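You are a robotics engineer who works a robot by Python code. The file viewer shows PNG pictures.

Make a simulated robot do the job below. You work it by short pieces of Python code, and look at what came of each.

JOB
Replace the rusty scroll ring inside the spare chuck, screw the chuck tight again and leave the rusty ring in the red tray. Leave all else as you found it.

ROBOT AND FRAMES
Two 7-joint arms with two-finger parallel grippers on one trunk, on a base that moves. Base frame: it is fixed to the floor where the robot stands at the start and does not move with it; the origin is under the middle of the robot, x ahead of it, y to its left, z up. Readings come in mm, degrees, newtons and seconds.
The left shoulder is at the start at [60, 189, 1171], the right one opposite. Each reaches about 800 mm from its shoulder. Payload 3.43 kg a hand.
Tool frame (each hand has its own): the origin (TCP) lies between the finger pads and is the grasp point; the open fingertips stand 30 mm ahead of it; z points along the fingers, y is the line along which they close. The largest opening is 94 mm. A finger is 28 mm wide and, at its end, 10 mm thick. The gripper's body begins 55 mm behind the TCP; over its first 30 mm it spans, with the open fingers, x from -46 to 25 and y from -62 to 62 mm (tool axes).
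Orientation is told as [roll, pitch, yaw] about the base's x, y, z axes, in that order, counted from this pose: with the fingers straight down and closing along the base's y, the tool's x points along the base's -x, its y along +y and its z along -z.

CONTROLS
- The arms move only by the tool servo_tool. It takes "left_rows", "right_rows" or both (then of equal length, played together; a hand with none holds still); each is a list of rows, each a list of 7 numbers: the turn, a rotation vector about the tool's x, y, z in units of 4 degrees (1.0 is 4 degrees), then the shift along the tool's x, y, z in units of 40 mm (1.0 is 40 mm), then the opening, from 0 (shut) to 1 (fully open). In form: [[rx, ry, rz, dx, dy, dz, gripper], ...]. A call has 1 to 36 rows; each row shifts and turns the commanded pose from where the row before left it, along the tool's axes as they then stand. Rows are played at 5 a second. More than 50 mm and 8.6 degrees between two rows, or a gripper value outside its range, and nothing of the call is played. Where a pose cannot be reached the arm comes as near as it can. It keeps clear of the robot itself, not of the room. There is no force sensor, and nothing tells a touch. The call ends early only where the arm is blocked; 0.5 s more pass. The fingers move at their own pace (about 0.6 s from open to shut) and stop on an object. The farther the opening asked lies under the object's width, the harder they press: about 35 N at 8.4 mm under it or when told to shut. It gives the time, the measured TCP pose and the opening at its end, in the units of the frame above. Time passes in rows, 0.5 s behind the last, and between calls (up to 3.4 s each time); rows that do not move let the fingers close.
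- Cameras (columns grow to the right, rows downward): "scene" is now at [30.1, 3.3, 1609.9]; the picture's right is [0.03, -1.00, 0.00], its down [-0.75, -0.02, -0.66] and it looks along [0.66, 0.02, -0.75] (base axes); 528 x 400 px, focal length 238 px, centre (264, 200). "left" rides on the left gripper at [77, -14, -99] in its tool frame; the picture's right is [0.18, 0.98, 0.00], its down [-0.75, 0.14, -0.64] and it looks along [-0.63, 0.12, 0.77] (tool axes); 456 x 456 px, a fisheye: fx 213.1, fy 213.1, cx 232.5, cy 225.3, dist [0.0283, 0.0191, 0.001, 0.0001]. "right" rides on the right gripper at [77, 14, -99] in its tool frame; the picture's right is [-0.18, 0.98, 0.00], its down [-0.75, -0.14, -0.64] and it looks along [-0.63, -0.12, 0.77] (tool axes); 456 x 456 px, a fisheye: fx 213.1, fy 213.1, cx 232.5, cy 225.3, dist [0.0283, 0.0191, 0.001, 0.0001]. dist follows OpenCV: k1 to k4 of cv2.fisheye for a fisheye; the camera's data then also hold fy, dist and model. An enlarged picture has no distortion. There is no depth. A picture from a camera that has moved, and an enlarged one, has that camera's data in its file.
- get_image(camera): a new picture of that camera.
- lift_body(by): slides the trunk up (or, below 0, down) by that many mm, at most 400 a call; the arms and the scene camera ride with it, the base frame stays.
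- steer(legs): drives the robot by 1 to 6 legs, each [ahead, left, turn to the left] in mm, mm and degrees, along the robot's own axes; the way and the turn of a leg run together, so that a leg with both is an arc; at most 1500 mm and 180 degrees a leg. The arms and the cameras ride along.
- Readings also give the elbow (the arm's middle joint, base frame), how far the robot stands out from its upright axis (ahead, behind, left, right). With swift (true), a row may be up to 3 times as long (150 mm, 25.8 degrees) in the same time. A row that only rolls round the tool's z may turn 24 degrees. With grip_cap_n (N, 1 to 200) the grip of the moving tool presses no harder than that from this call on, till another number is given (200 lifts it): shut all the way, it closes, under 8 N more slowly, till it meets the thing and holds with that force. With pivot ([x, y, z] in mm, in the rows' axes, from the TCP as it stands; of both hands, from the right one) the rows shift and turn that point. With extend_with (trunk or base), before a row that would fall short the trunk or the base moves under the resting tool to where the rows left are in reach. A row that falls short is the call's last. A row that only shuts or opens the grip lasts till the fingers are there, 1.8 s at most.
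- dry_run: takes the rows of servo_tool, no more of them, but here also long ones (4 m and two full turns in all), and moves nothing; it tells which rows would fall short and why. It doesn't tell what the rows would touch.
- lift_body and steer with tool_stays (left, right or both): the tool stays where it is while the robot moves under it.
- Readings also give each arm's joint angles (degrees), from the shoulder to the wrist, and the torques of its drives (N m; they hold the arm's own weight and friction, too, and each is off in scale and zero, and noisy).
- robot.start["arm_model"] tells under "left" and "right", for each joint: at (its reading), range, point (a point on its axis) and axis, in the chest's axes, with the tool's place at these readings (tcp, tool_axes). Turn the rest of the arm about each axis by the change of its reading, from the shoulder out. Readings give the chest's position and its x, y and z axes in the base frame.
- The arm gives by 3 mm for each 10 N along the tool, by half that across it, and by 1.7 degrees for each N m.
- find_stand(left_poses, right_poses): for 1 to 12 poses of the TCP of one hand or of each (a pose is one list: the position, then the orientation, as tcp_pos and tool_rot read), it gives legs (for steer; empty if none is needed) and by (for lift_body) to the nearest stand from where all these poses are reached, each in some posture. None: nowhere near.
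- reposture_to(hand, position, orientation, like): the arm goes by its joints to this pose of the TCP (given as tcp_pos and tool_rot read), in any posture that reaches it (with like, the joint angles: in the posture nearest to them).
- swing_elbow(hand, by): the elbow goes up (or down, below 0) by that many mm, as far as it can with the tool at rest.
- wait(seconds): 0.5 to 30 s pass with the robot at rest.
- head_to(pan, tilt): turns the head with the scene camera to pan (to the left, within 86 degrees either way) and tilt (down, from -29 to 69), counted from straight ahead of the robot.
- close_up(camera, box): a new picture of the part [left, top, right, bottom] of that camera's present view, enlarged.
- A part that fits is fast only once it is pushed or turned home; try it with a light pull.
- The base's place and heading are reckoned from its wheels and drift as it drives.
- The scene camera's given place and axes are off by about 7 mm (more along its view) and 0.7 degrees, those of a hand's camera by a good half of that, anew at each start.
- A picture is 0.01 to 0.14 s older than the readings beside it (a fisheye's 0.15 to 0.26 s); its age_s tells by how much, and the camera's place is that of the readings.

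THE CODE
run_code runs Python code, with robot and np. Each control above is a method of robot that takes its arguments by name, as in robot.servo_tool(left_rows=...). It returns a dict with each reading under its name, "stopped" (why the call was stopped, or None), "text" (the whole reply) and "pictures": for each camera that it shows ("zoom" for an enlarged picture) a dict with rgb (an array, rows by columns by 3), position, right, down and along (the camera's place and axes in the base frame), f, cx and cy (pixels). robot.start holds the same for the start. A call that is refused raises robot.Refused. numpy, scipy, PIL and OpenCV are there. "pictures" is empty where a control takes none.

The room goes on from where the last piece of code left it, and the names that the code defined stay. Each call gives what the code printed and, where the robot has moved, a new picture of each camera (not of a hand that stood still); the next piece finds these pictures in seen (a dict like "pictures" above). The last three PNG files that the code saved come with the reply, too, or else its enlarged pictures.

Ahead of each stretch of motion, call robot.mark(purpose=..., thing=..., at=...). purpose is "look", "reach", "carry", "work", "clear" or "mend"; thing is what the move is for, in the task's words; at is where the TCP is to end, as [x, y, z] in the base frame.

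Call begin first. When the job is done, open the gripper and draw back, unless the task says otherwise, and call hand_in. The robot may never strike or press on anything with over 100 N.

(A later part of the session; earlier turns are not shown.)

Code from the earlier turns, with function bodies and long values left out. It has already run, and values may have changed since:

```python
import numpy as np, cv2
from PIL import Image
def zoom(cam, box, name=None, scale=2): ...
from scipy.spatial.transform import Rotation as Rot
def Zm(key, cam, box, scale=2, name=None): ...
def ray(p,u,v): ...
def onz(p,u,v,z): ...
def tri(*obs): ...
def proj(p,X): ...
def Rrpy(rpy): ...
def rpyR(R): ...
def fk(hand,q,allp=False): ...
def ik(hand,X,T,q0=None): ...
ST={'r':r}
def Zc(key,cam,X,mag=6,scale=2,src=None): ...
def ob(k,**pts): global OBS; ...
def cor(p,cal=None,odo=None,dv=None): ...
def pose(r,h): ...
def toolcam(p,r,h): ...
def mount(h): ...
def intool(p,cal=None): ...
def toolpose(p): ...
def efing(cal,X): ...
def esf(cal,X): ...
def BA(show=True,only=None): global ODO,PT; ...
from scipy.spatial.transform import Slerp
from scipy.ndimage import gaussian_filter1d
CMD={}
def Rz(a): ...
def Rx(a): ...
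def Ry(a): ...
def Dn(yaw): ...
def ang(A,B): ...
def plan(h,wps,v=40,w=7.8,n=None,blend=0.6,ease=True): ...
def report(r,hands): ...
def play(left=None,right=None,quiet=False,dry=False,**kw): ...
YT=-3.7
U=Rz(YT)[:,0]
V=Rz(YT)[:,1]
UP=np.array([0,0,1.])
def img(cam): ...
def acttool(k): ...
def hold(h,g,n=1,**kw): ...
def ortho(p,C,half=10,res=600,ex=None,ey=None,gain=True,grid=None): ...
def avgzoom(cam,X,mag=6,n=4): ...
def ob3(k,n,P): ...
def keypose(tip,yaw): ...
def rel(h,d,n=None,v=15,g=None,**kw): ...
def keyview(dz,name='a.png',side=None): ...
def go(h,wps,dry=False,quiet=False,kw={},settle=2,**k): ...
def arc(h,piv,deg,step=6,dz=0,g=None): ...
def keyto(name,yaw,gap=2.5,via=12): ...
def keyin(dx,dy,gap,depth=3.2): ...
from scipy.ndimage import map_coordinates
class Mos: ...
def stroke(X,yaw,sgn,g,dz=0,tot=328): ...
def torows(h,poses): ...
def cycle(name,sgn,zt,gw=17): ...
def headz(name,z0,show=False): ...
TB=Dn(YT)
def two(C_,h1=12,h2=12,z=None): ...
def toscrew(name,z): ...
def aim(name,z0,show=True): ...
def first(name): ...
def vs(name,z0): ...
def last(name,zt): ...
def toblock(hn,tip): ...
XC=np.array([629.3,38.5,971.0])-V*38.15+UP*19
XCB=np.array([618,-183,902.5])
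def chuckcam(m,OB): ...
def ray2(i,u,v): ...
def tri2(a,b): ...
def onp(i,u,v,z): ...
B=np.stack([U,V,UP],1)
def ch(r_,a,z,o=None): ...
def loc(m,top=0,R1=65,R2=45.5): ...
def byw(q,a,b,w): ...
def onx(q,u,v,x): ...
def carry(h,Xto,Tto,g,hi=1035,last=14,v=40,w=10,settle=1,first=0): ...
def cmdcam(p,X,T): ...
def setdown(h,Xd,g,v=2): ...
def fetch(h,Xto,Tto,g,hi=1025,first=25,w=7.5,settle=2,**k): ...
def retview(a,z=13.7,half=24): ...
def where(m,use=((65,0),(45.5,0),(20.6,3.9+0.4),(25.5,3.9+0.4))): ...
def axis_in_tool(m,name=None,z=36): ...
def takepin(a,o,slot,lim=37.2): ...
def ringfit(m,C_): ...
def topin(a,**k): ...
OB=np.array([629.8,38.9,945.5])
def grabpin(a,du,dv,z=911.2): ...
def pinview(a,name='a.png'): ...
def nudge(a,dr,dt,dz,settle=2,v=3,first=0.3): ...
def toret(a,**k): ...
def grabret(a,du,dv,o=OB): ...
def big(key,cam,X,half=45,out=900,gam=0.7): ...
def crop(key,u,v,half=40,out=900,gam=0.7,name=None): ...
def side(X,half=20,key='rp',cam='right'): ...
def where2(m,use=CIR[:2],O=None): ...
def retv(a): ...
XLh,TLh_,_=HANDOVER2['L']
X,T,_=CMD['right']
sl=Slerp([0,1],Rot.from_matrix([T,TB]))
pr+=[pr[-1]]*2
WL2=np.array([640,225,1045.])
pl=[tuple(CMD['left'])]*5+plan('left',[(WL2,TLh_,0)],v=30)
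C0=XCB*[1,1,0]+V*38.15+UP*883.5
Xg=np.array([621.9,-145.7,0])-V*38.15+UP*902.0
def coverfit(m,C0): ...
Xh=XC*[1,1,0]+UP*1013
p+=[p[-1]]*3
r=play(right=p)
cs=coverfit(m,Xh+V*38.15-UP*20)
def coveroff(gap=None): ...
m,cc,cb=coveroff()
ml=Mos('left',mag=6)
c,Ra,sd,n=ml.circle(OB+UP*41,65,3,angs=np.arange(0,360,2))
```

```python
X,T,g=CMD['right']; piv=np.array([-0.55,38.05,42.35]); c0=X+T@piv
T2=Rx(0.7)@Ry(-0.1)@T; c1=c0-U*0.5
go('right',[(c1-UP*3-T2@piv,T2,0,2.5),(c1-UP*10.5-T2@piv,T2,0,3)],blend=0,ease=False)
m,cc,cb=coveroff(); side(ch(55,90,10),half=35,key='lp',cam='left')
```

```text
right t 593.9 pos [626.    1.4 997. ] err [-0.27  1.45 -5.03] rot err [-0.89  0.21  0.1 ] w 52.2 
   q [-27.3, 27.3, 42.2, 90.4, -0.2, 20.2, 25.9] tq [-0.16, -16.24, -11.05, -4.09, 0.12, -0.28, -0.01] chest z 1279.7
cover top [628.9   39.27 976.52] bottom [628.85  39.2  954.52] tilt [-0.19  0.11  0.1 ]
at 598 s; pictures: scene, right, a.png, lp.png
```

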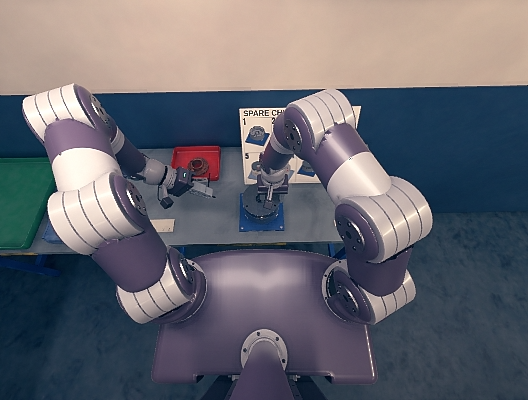

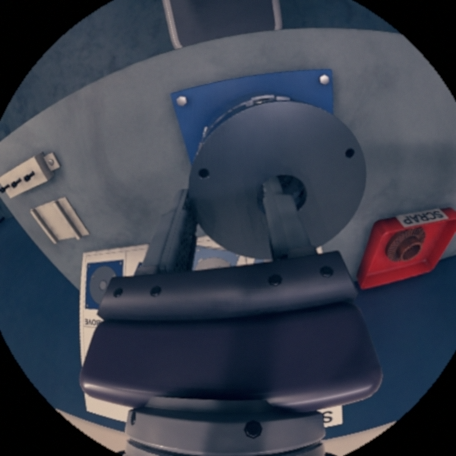

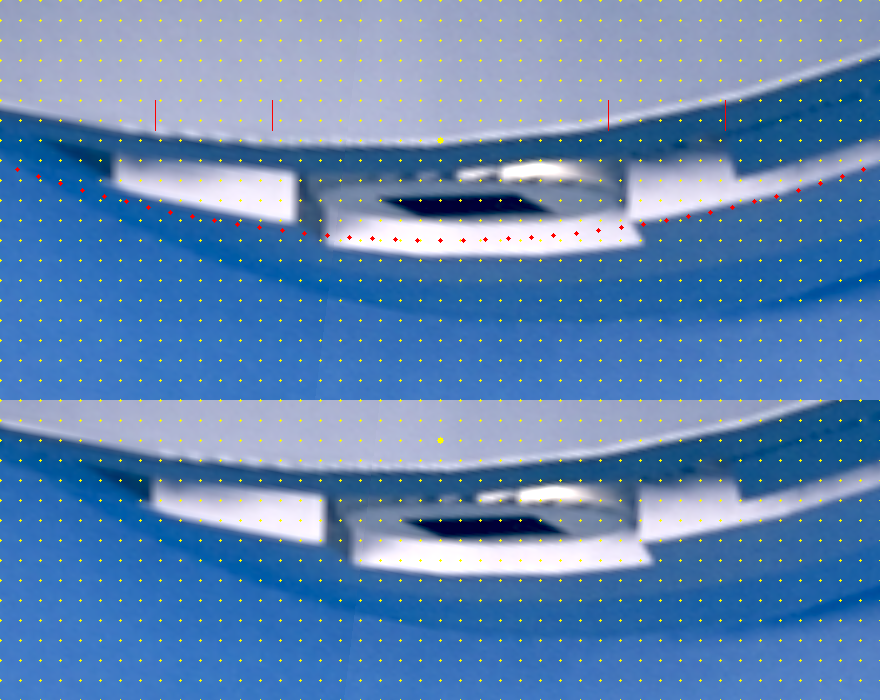

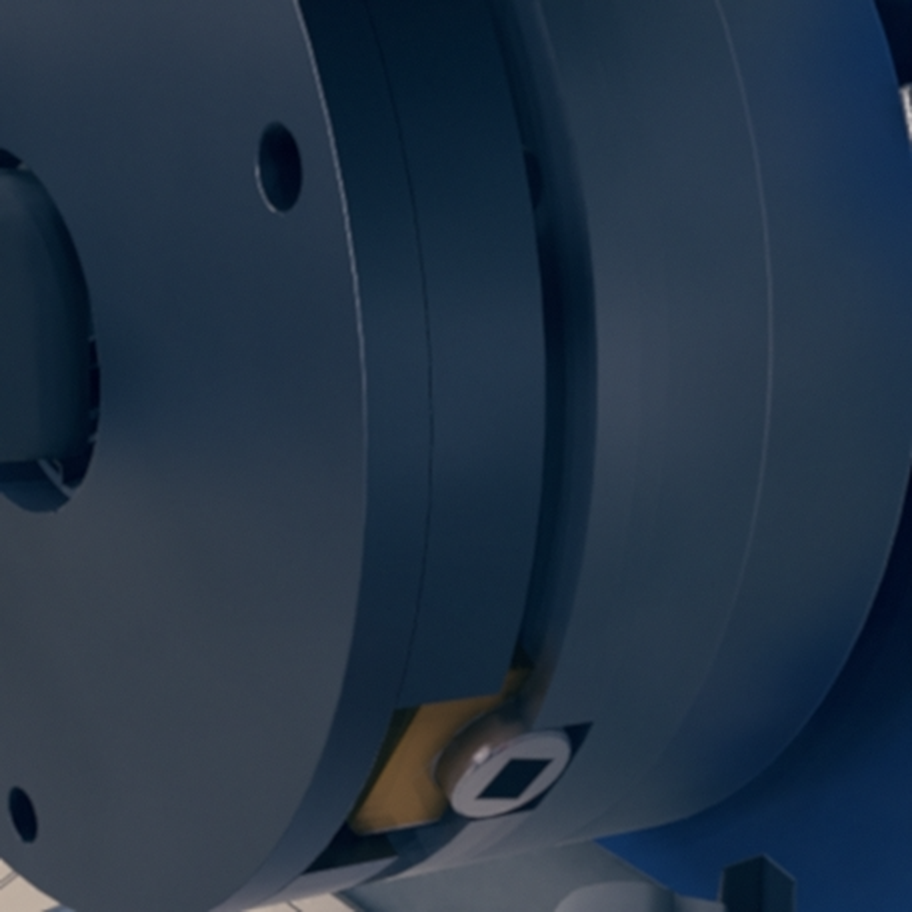

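```python
X,T,g=CMD['right']; Xa=X+U*0.3-V*0.7
go('right',[(Xa-UP*2,T,0,2),(Xa-UP*6.6,T,0,2.5)],blend=0,ease=False)
m,cc,cb=coveroff(); side(ch(55,90,10),half=35,key='lp',cam='left')
```

```text
right t 600.6 pos [626.8  -1.1 989.1] err [ 0.28 -0.33 -6.33] rot err [-0.89  0.31  0.1 ] w 52.2 
   q [-26.9, 28.5, 42.5, 89.5, -0.1, 19.5, 25.5] tq [0.03, -16.96, -11.46, -4.04, 0.15, -0.15, -0.05] chest z 1279.7
cover top [629.66  36.77 968.62] bottom [629.58  36.7  946.62] tilt [-0.19  0.21  0.1 ]
at 604 s; pictures: scene, right, a.png, lp.png
```

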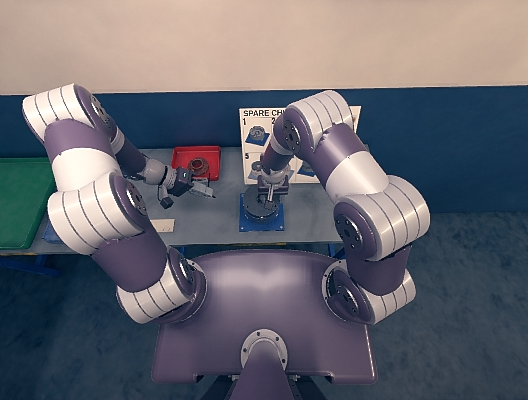

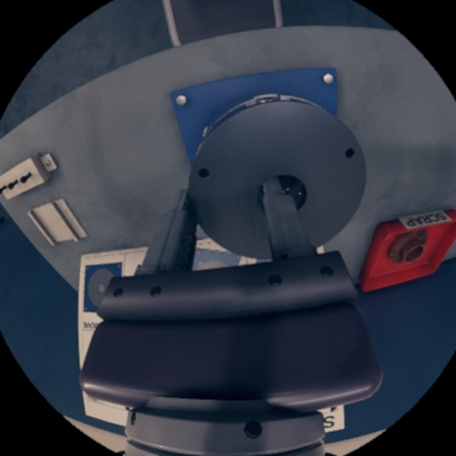

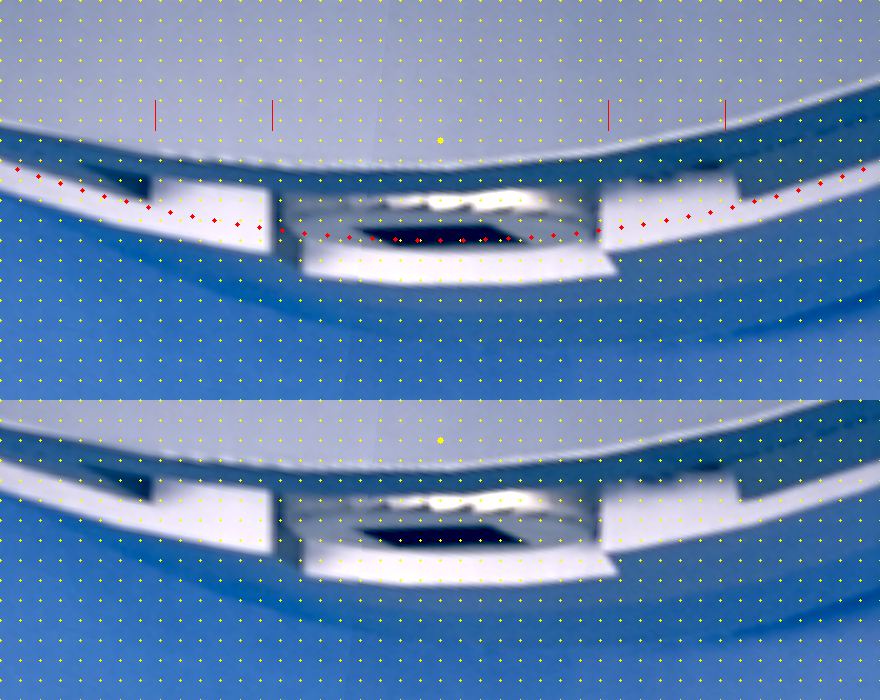

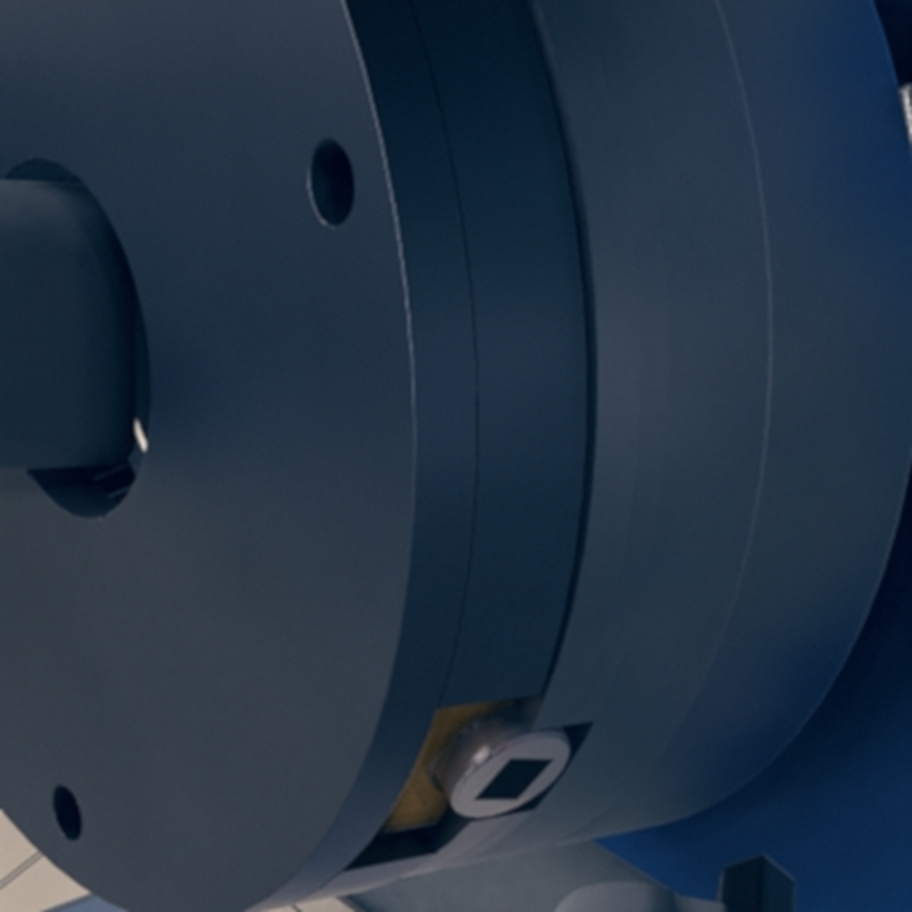

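```python
X,T,g=CMD['right']; Xa=X-U*0.7+V*0.25
go('right',[(Xa,T,0,2)],blend=0,ease=False)
m,cc,cb=coveroff(); side(ch(55,90,10),half=35,key='lp',cam='left')
```

```text
right t 606.8 pos [625.2  -0.3 989.1] err [-0.64  0.18 -6.33] rot err [-0.89  0.21  0.1 ] w 52.2 
   q [-27.1, 28.3, 42.5, 89.7, -0.1, 19.5, 25.7] tq [0.02, -16.1, -11.37, -4.15, 0.13, -0.17, -0.02] chest z 1279.7
cover top [628.1   37.57 968.62] bottom [628.05  37.5  946.62] tilt [-0.19  0.11  0.1 ]
at 610 s; pictures: scene, a.png, lp.png
```

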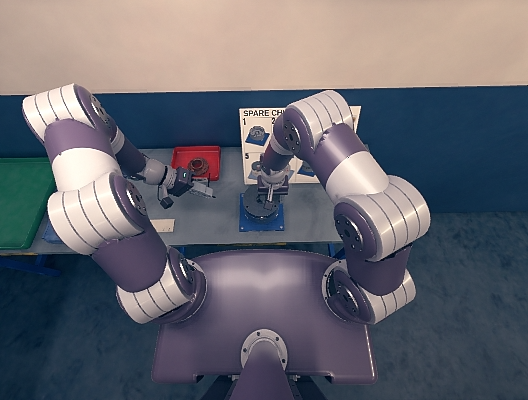

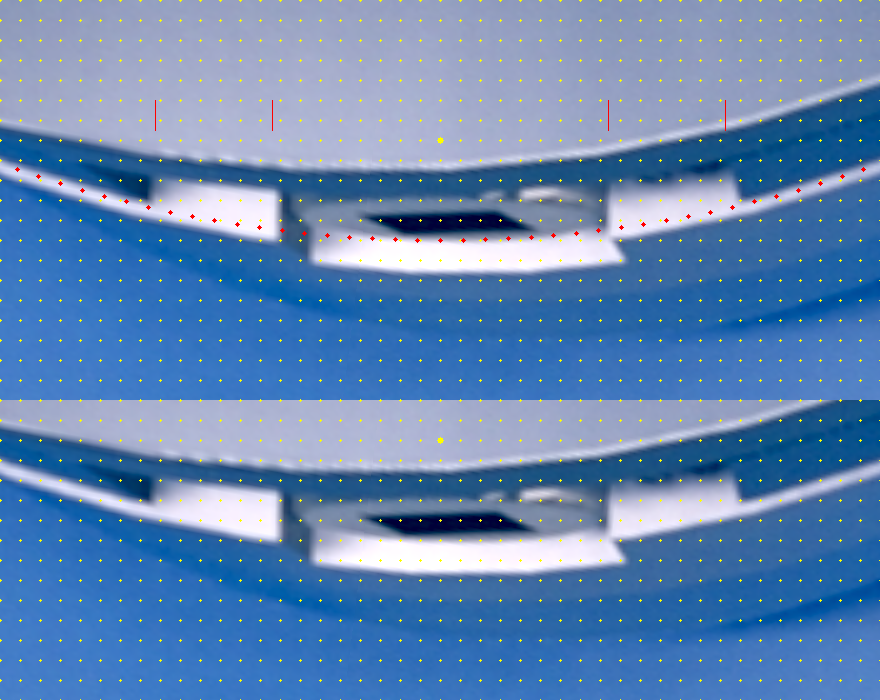

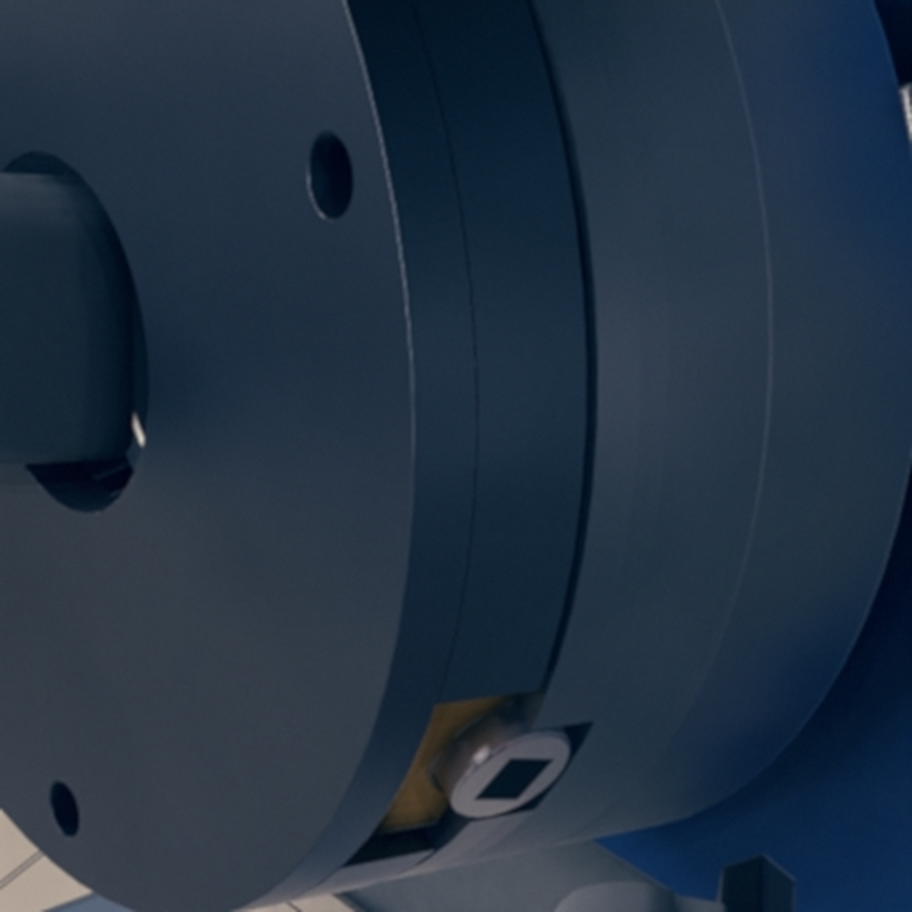

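```python
X,T,g=CMD['right']; c0=X+T@piv; c1=c0-U*0.45
p=plan('right',[(c1-UP*0.6-T@piv,T,0,1),(c1-UP*1.8-T@piv,T,0,1.3),(c1-UP*5.4-TB@piv,TB,0,2)],blend=0,ease=False)
r=play(right=p+[p[-1]]*2)
m,cc,cb=coveroff(0); side(ch(55,90,10),half=35,key='lp',cam='left')
```

```text
right t 613.3 pos [625.9   0.8 988.2] err [ 0.44  0.73 -2.3 ] rot err [-0.08  0.31 -0.1 ] w 52.2 
   q [-27.1, 28.8, 42.4, 89.3, -0.1, 19.6, 25.9] tq [0.03, -13.9, -9.23, -2.85, -0.04, -0.11, 0.07] chest z 1279.7
cover top [628.86  38.7  967.78] bottom [628.74  38.67 945.78] tilt [-0.08  0.31 -0.1 ]
at 617 s; pictures: scene, a.png, lp.png
```

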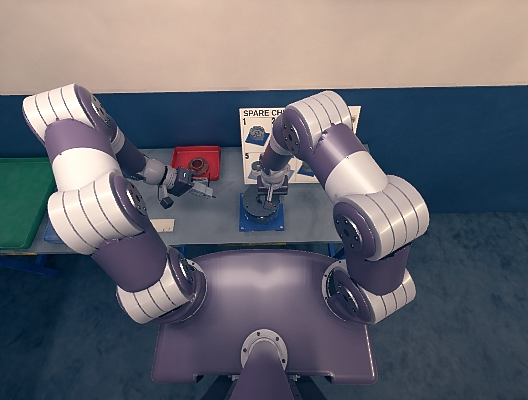

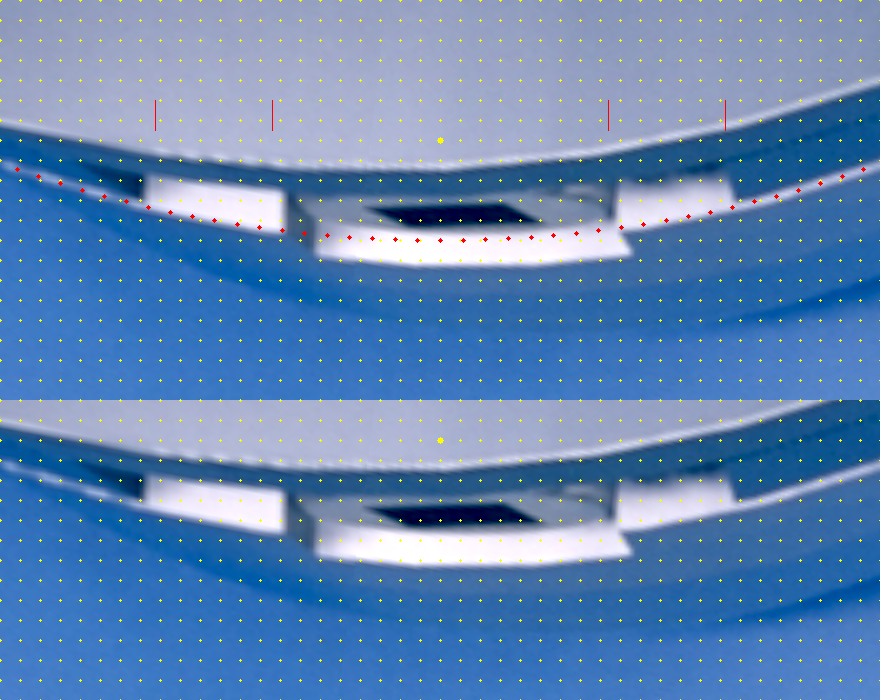

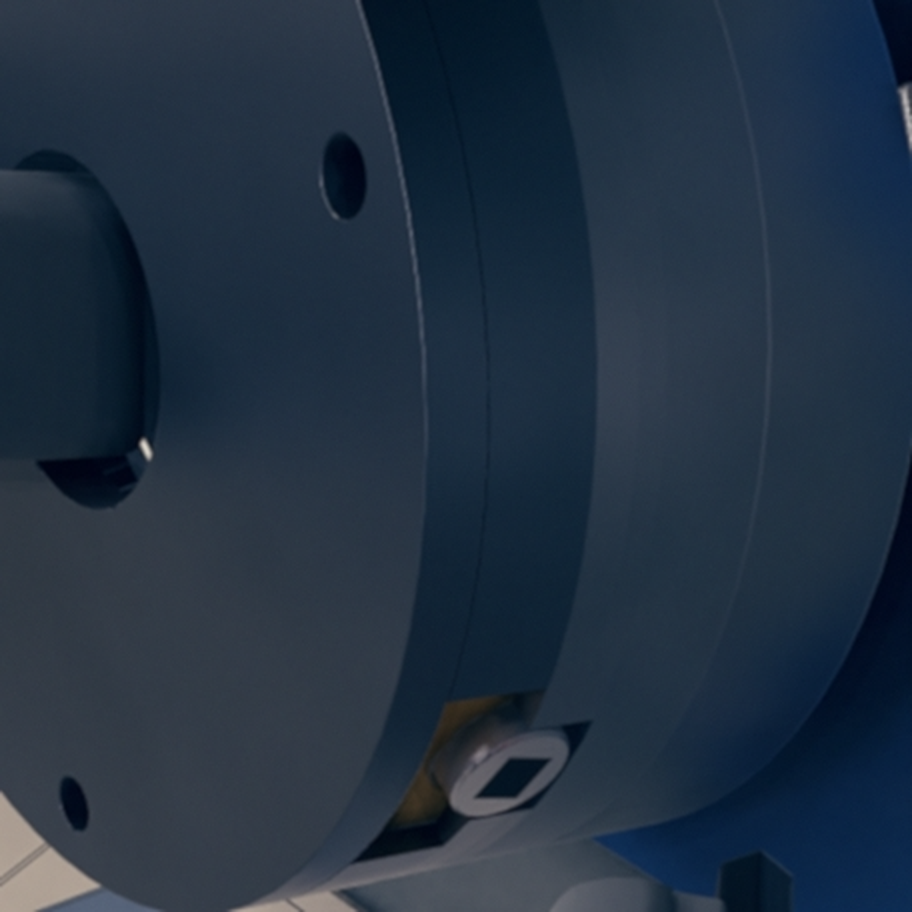

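```python
def coverpose():
    m=Mos('right',mag=5); r=ST['r']; Xa,Ta=pose(r,'right'); m.T=Ta.copy(); C0=m.X+m.T@[-0.55,38.05,20.35]
    c,Ra,sd,n=m.circle(C0,64.9,2,angs=np.arange(0,360,3)); cam=m.cam0(); c=cam+(c-cam)*64.9/Ra; print('cover',c,n)
    H={}
    for a in (120,-120):
        h,Rh,sd,n=m.circle(ch(56,a,0,c),3.5,1.2,angs=np.arange(0,360,6),sign=1); H[a]=h; print(a,B.T@(h-c),Rh,n)
    dH=B.T@(H[120]-H[-120]); print('cover yaw',np.degrees(np.arctan2(-dH[0],dH[1])))
    return m,c
m,c=coverpose()
zb=c[2]-22
Image.fromarray(np.vstack([m.ortho(c-UP*22-U*62,20,1000,grid=1)[380:700], m.ortho(c*[1,1,0]+UP*872-U*70,80,1000,grid=5)[400:600]])).save('a.png')
ml=Mos('left',mag=6); e=Rz(YT+60); ob_=np.array([631.0,36.0,945.5])
Image.fromarray(ml.ortho(ch(63.5,60,2,ob_),20,800,ex=UP,ey=-e[:,1],grid=2)).save('b.png')
```

```text
cover [628.45  38.   969.89] 98
120 [-28.02  48.49   0.  ] 3.4955921147696607 60
-120 [-28.07 -48.57   0.  ] 3.542359403362754 60
cover yaw -0.02882481077394383
at 624 s; pictures: a.png, b.png
```

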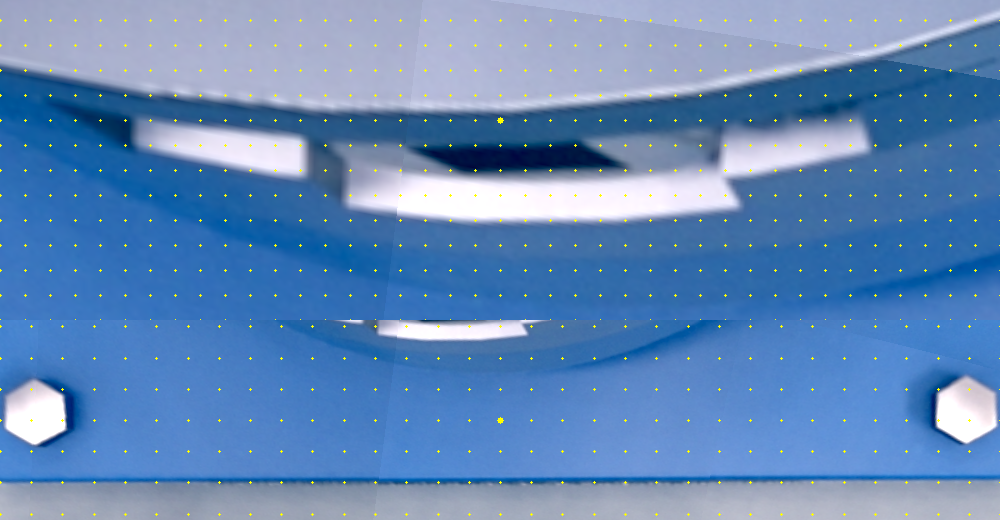

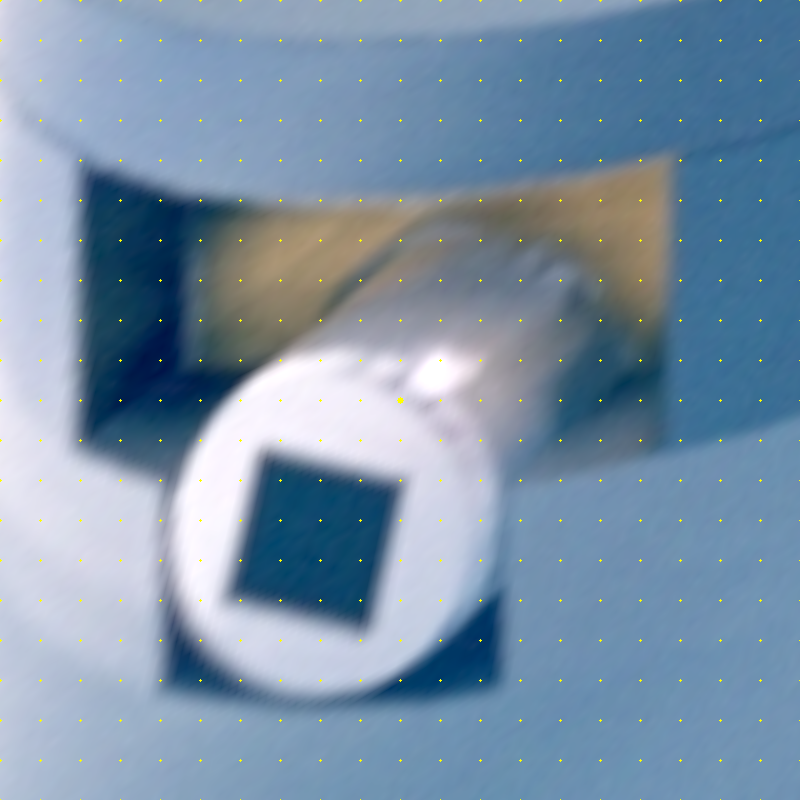

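```python
X,T,g=CMD['right']; c0=X+T@piv; T2=Rz(0.18)@T; c1=c0-V*0.65-U*0.15
r=play(right=[(c1-T2@piv,T2,0)]*3)
m,c=coverpose()
Image.fromarray(np.vstack([m.ortho(c-UP*22-U*62,20,1000,grid=1)[380:700], m.ortho(c*[1,1,0]+UP*872-U*70,80,1000,grid=5)[400:600]])).save('a.png')
```

```text
right t 626.2 pos [625.7   0.4 988.7] err [ 0.31  0.98 -1.8 ] rot err [-0.17  0.41 -0.28] w 52.2 
   q [-27.1, 28.7, 42.4, 89.4, -0.1, 19.6, 25.8] tq [0.63, -13.5, -9.07, -2.64, -0.06, -0.1, 0.12] chest z 1279.7
cover [628.33  37.24 969.73] 103
120 [-28.04  48.54   0.  ] 3.4900726473412016 60
-120 [-27.97 -48.55   0.  ] 3.549283652268286 60
cover yaw 0.03721237608297171
at 629 s; pictures: scene, a.png
```

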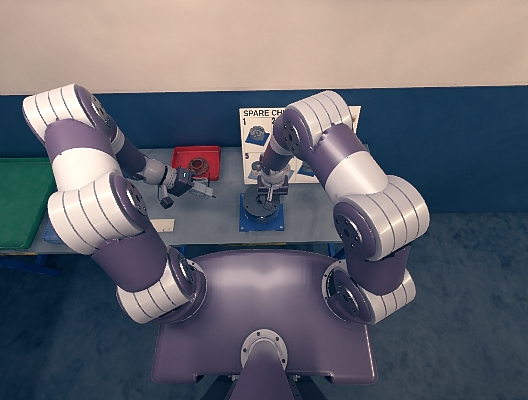

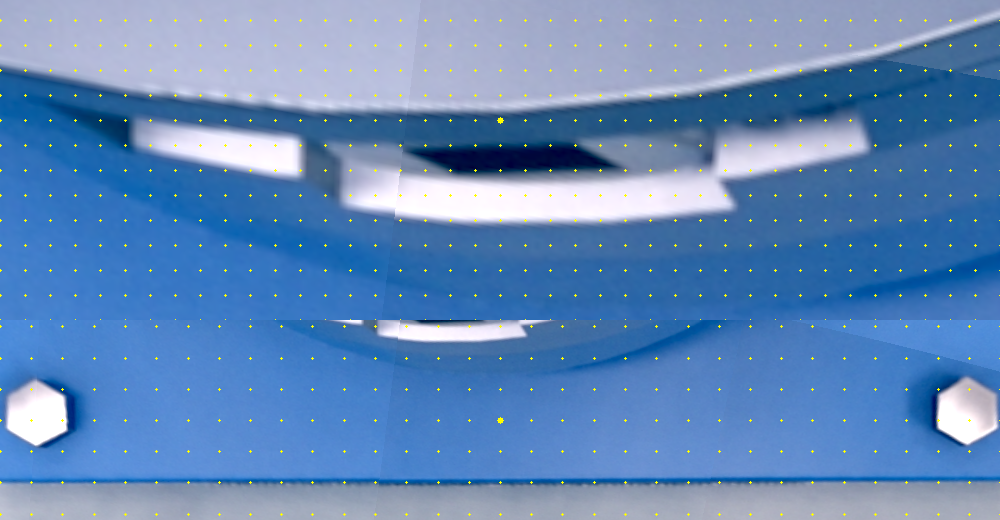

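```python
X,T,g=CMD['right']
r=play(right=[(X-V*0.45,T,0)]*3)
m,c=coverpose()
Image.fromarray(np.vstack([m.ortho(c-UP*22-U*62,20,1000,grid=1)[380:700], m.ortho(c*[1,1,0]+UP*872-U*70,80,1000,grid=5)[400:600]])).save('a.png')
```

```text
right t 631.7 pos [625.   -0.9 988.9] err [-0.36  0.13 -1.6 ] rot err [-0.18  0.31 -0.28] w 52.2 
   q [-27.0, 28.7, 42.5, 89.5, -0.3, 19.6, 26.0] tq [0.33, -12.56, -8.46, -2.71, -0.09, 0.21, 0.04] chest z 1279.7
cover [628.35  36.82 969.71] 96
120 [-28.04  48.54   0.  ] 3.4941290490941292 60
-120 [-28.04 -48.54   0.  ] 3.5452269257618267 60
cover yaw -0.0008891327682034364
at 635 s; pictures: scene, a.png
```

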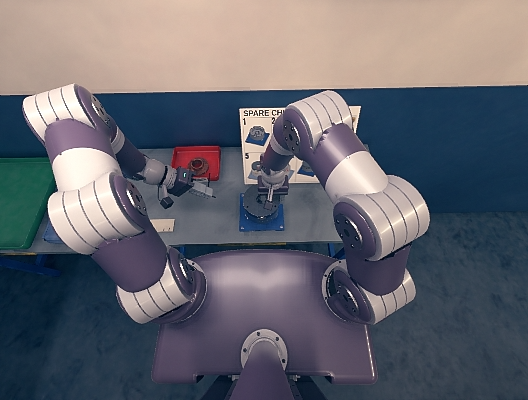

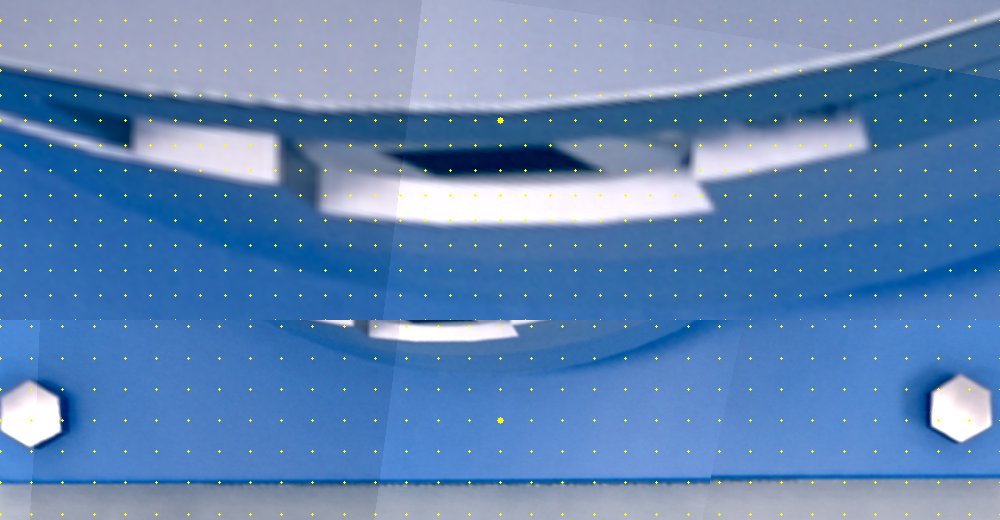

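```python
robot.mark(purpose='work',thing='cover, centred on the chuck',at=XC.tolist())
def covercheck():
    m,c=coverpose()
    Image.fromarray(np.vstack([m.ortho(c-UP*22-U*62,20,1000,grid=1)[380:700], m.ortho(c*[1,1,0]+UP*872-U*70,84,1000,grid=5)[400:600]])).save('a.png')
X,T,g=CMD['right']
r=play(right=[(X+UP*1.5+V*0.2,T,0),(X+UP*2.0+V*0.6,T,0)]+[(X+UP*2.0+V*0.6,T,0)]*2)
covercheck()
```

```text
right t 635.4 pos [624.8  -0.7 987.9] err [-0.6  -0.27 -4.6 ] rot err [-0.18  0.31 -0.28] w 52.2 
   q [-27.2, 28.6, 42.5, 89.6, -0.6, 19.6, 26.4] tq [0.49, -15.43, -9.56, -3.1, 0.34, -0.1, -0.23] chest z 1279.6
cover [628.37  37.48 971.78] 99
120 [-28.06  48.45   0.  ] 3.501884931669212 60
-120 [-28.09 -48.57   0.  ] 3.5341862128026356 59
cover yaw -0.016475575368434515
at 638 s; pictures: scene, a.png
```

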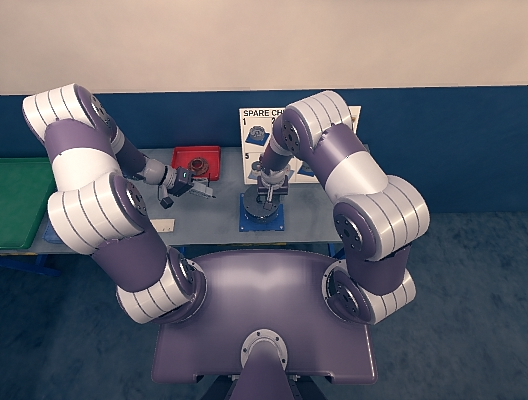

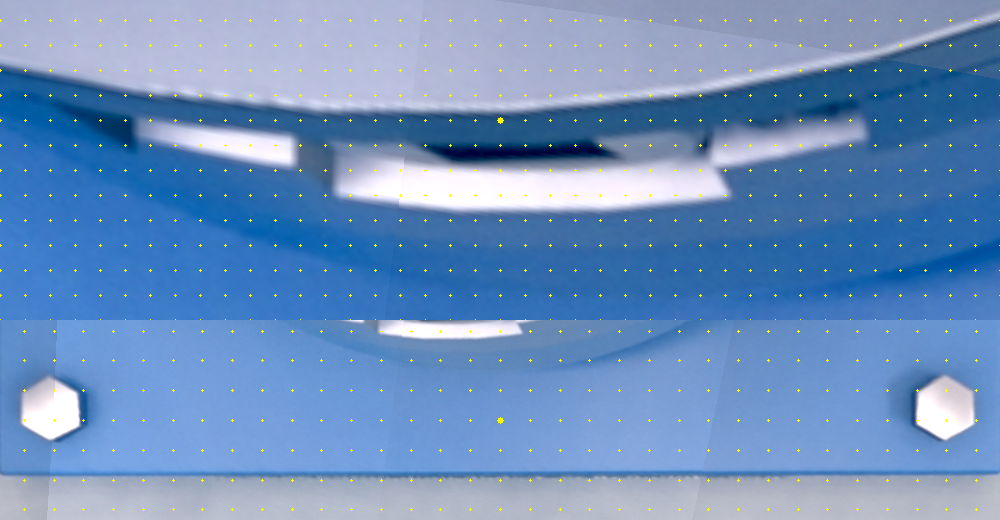

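```python
X,T,g=CMD['right']
r=play(right=[(X+U*0.3,T,0),(X+U*0.3-UP*1.0,T,0)]+[(X+U*0.3-UP*2.2,T,0)]*3)
covercheck()
```

```text
right t 641.5 pos [625.1  -1.2 987.9] err [-0.6  -0.75 -2.4 ] rot err [-0.09  0.21 -0.28] w 52.2 
   q [-27.0, 28.6, 42.5, 89.5, -0.3, 19.6, 26.0] tq [0.18, -13.93, -8.67, -3.02, 0.22, -0.6, 0.04] chest z 1279.7
cover [628.73  37.45 969.56] 98
120 [-28.09  48.48   0.  ] 3.4995962236265674 60
-120 [-28.07 -48.55   0.  ] 3.5429549829596447 60
cover yaw 0.012932531279964583
at 645 s; pictures: scene, a.png
```

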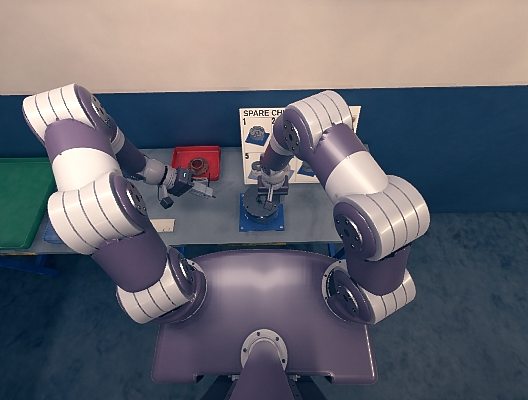

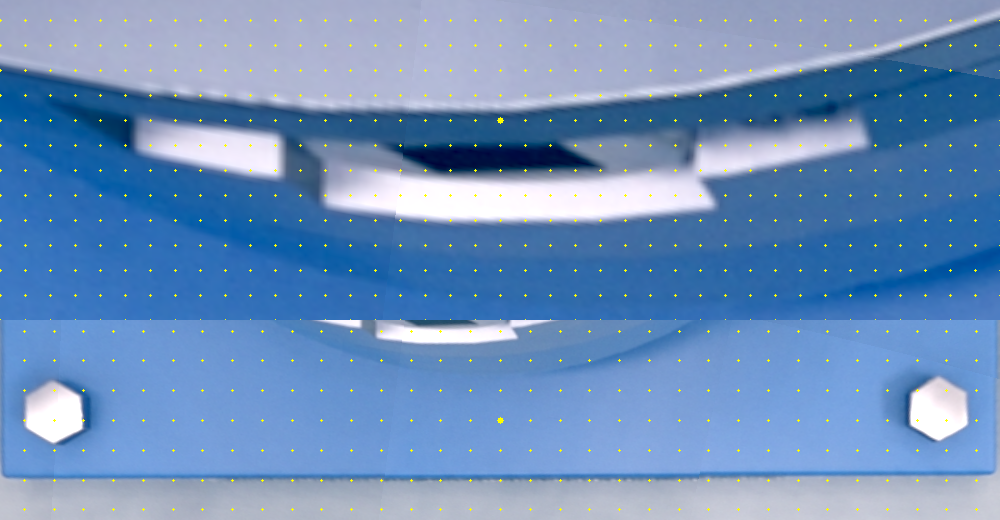

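```python
X,T,g=CMD['right']
r=play(right=[(X+UP*1.5+U*0.1,T,0)]+[(X+UP*2.1+U*0.15,T,0)]*3)
covercheck()
```

```text
right t 647.4 pos [624.8  -0.4 988.6] err [-1.05  0.06 -3.8 ] rot err [-0.39  0.23 -0.28] w 52.2 
   q [-27.1, 28.6, 42.4, 89.5, -0.7, 19.7, 26.4] tq [0.31, -15.32, -9.83, -3.51, 0.32, -0.34, -0.06] chest z 1279.6
cover [628.85  37.24 971.53] 94
120 [-28.16  48.43   0.  ] 3.4870482172925303 60
-120 [-28.04 -48.49   0.  ] 3.5368425270842554 59
cover yaw 0.07118916211923193
at 652 s; pictures: scene, a.png
```

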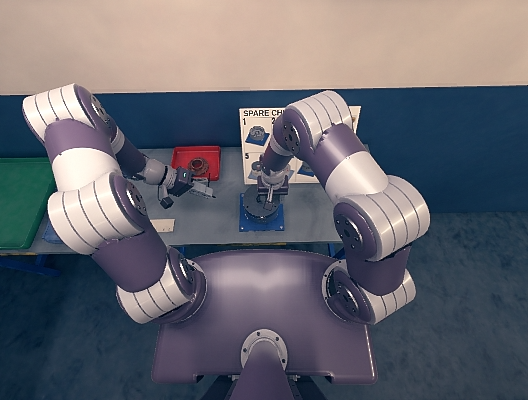

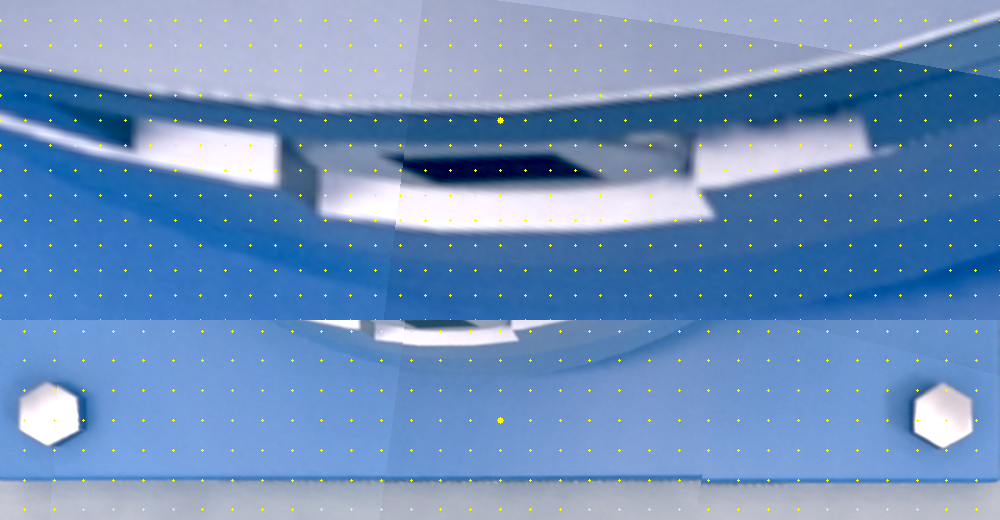

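```python
ims=[]
for k in range(4):
    m=Mos('right',mag=3); c=m.X+m.T@[-0.55,38.05,20.35]
    ims.append(m.ortho(c-UP*22-U*62,20,1000,grid=1)[470:640])
Image.fromarray(np.vstack(ims)).save('a.png')
```

```text
at 664 s; pictures: a.png
```

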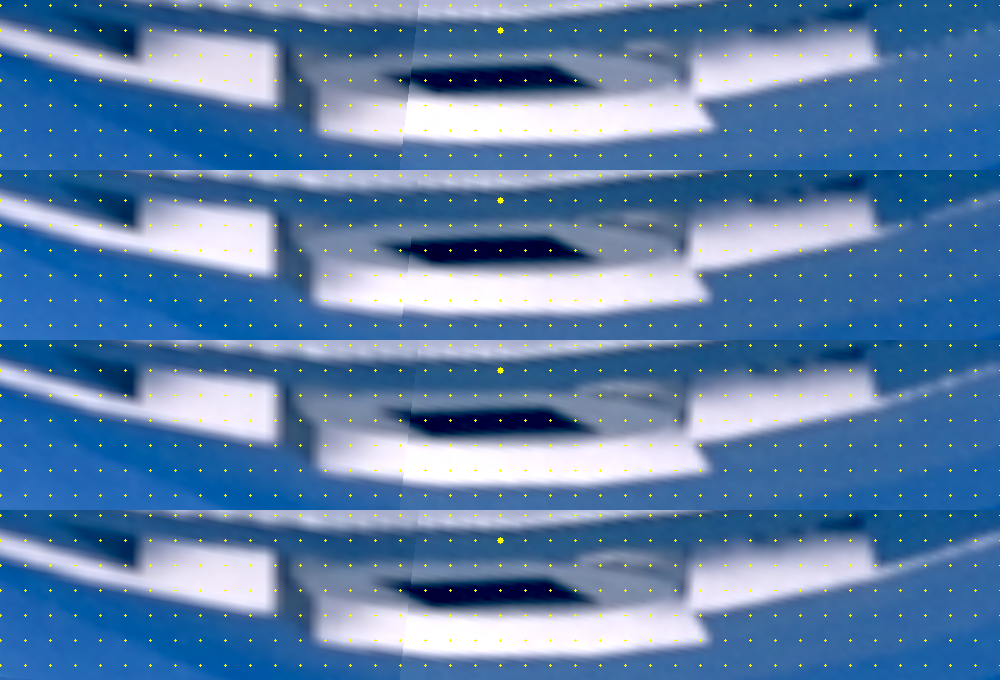

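```python
def gauge(save=None):
    p0=GP0; u,v=proj(intool(p0),np.array([61.5,38.05,42.35]))[0]; w=42
    p=dict(zoom('right',[u-w,v-w,u+w,v+w])); p['cam']='right'; q=intool(p)
    def S(xs,ys):
        P=np.stack(np.broadcast_arrays(xs[:,None]-0.55,ys[None,:]+38.05,42.35),-1); uv=proj(q,P.reshape(-1,3))-0.5
        return map_coordinates(q['rgb'].astype(float).mean(2),[uv[:,1],uv[:,0]],order=1).reshape(P.shape[:2])
    ys=np.arange(-19,19,0.04)
    def edge(prof,t,t0,sgn,w=1.6):
        g=sgn*gaussian_filter1d(prof,3,order=1); g[np.abs(t-t0)>w]=-1e9; return t[g.argmax()]
    a=S(np.arange(62.3,62.7,0.1),ys).mean(0); b=S(np.arange(63.0,63.5,0.1),ys).mean(0)
    n1,n2=edge(a,ys,-14.6,1,1),edge(a,ys,14.6,-1,1); s1,s2=edge(b,ys,-8.3,-1),edge(b,ys,8.3,1)
    sc=(s1+s2)/2; xs=np.arange(61,67,0.04); rr=[]
    for y in (-10.5,-9.5,9.5,10.5):
        pr_=S(xs,np.array([y+sc-0.2,y+sc,y+sc+0.2])).mean(1); rr.append(edge(pr_,xs,64.2,-1)-np.sqrt(65**2-y*y))
    dv=sc-(n1+n2)/2; du=-np.mean(rr)
    if save:
        im=S(np.arange(60,67,0.04),ys[::-1]); Image.fromarray(np.clip((im-im.min())/(im.max()-im.min())*255,0,255).astype(np.uint8)).save(save)
    print('notch %.2f %.2f slot %.2f %.2f rim'%(n1,n2,s1,s2),np.round(rr,2),'-> cover must go dU %.2f dV %.2f'%(du,dv)); return du,dv
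GP0=img('right'); gauge('a.png'); gauge()
```

```text
notch -14.64 14.52 slot -7.52 9.16 rim [0.45 0.5  0.46 0.45] -> cover must go dU -0.47 dV 0.88
notch -14.64 14.52 slot -7.36 9.28 rim [0.29 0.34 0.34 0.29] -> cover must go dU -0.32 dV 1.02
at 667 s; pictures: a.png
```

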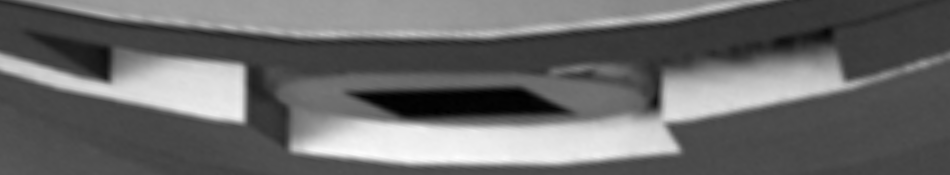

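```python
ok=False
for it in range(4):
    du,dv=gauge()
    if max(abs(du),abs(dv))<0.26: ok=True; break
    X,T,g=CMD['right']; r=play(right=[(X+(U*du+V*dv)*0.7,T,0)]*2,quiet=True)
else:
    du,dv=gauge(); ok=max(abs(du),abs(dv))<0.3
if ok:
    robot.mark(purpose='clear',thing='cover',at=(CMD['right'][0]+UP*30).tolist())
    X,T,g=CMD['right']; r=play(right=[(X,T,60),(X-UP*1.5,T,66),(X-UP*1.5,T,66)]); covercheck()
```

```text
notch -14.64 14.52 slot -7.40 9.28 rim [0.45 0.46 0.5  0.45] -> cover must go dU -0.47 dV 1.00
notch -14.64 14.48 slot -8.16 8.48 rim [-0.63 -0.58 -0.62 -0.63] -> cover must go dU 0.61 dV 0.24
notch -14.64 14.52 slot -8.68 7.96 rim [-0.23 -0.18 -0.18 -0.23] -> cover must go dU 0.20 dV -0.30
notch -14.64 14.52 slot -8.60 8.04 rim [-0.27 -0.22 -0.26 -0.31] -> cover must go dU 0.26 dV -0.22
notch -14.68 14.40 slot -8.20 8.44 rim [-0.31 -0.26 -0.3  -0.35] -> cover must go dU 0.30 dV 0.26
at 671 s; pictures: scene, 1942_zoom.png, 1944_zoom.png, 1946_zoom.png
```

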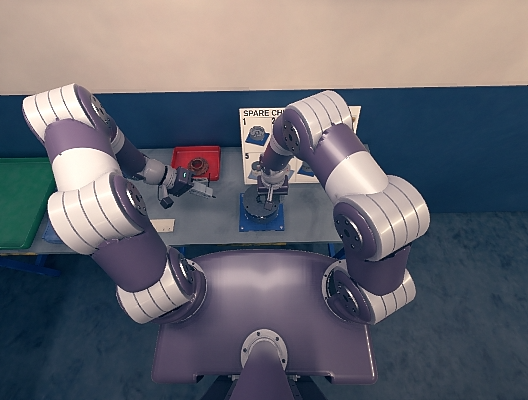

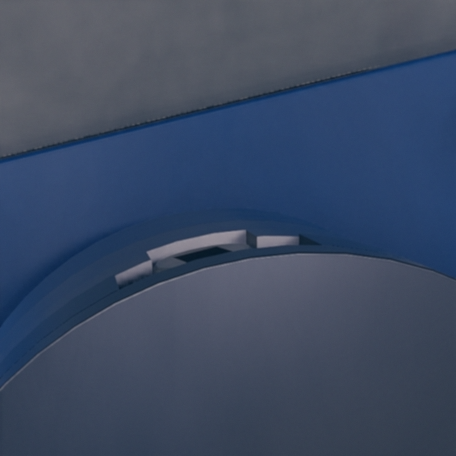

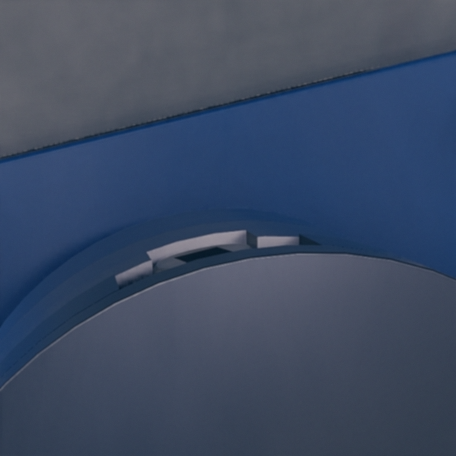

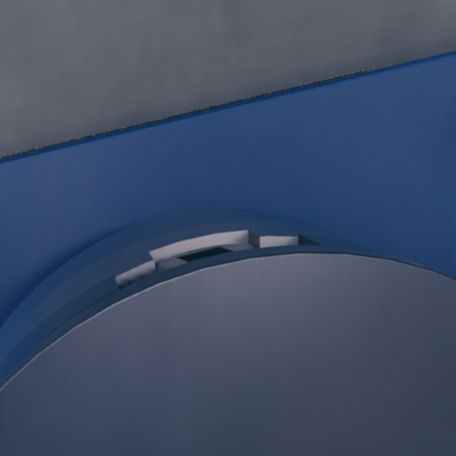

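```python
du,dv=gauge()
if np.hypot(du,dv)>0.45:
    X,T,g=CMD['right']; r=play(right=[(X+(U*du+V*dv)*0.5,T,0)]*2,quiet=True); du,dv=gauge()
if np.hypot(du,dv)<=0.45:
    robot.mark(purpose='clear',thing='cover',at=(CMD['right'][0]+UP*30).tolist())
    X,T,g=CMD['right']; r=play(right=[(X,T,60),(X,T,66),(X,T,66)]); covercheck()
```

```text
notch -14.64 14.48 slot -8.32 8.36 rim [0.53 0.54 0.54 0.49] -> cover must go dU -0.53 dV 0.10
notch -14.64 14.48 slot -8.44 8.28 rim [0.65 0.7  0.66 0.65] -> cover must go dU -0.67 dV 0.00
at 675 s; pictures: scene, 1948_zoom.png, 1950_zoom.png
```

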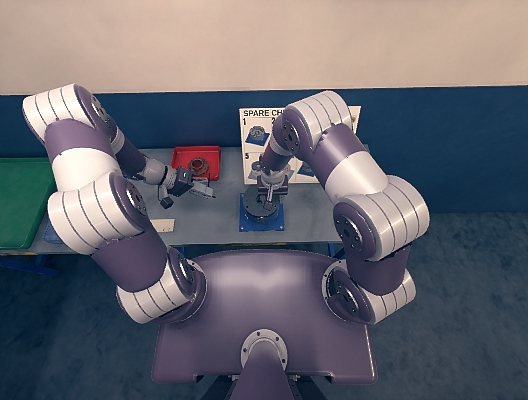

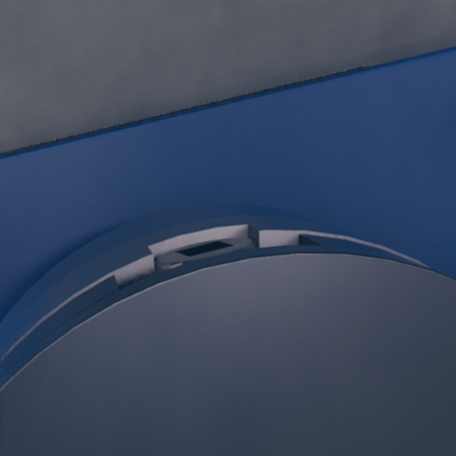

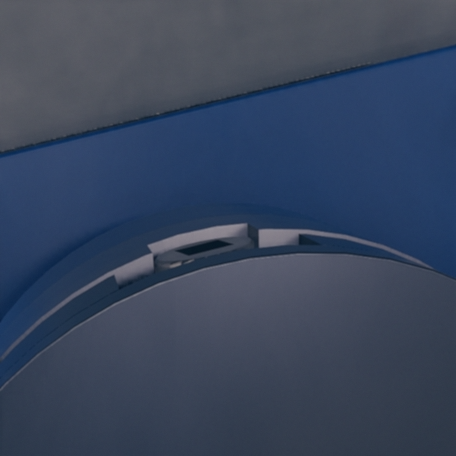

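```python
ok=False
for it in range(7):
    du,dv=gauge()
    if np.hypot(du,dv)<0.33+0.03*it: ok=True; break
    X,T,g=CMD['right']; r=play(right=[(X+(U*du+V*dv)*0.6,T,0)]*1,quiet=True)
if ok:
    robot.mark(purpose='clear',thing='cover',at=(CMD['right'][0]+UP*30).tolist())
    X,T,g=CMD['right']; r=play(right=[(X,T,60),(X,T,66),(X,T,66)]); covercheck()
```

```text
notch -14.68 14.48 slot -8.32 8.36 rim [0.57 0.62 0.62 0.57] -> cover must go dU -0.60 dV 0.12
notch -14.64 14.48 slot -8.84 7.84 rim [-0.03  0.02  0.06  0.01] -> cover must go dU -0.02 dV -0.42
notch -14.64 14.48 slot -8.92 7.72 rim [-0.67 -0.62 -0.62 -0.67] -> cover must go dU 0.64 dV -0.52
notch -14.68 14.40 slot -8.80 7.84 rim [-0.59 -0.54 -0.58 -0.59] -> cover must go dU 0.57 dV -0.34
notch -14.64 14.48 slot -8.44 8.24 rim [0.13 0.18 0.18 0.13] -> cover must go dU -0.16 dV -0.02
right t 680.7 pos [625.6  -1.7 989.2] err [-0.77 -1.06 -3.2 ] rot err [-0.2   0.01 -0.08] w 66.2 
   q [-26.9, 28.4, 42.5, 89.7, -0.4, 19.4, 25.7] tq [0.14, -12.35, -7.67, -2.29, 0.04, -0.05, -0.07] chest z 1280.4
cover [628.96  37.1  970.69] 100
120 [-28.3   48.39   0.  ] 3.484972524161691 60
-120 [-27.91 -48.56   0.  ] 3.5424723983787083 60
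cover yaw 0.23229601256368568
at 681 s; pictures: scene, right, a.png
```

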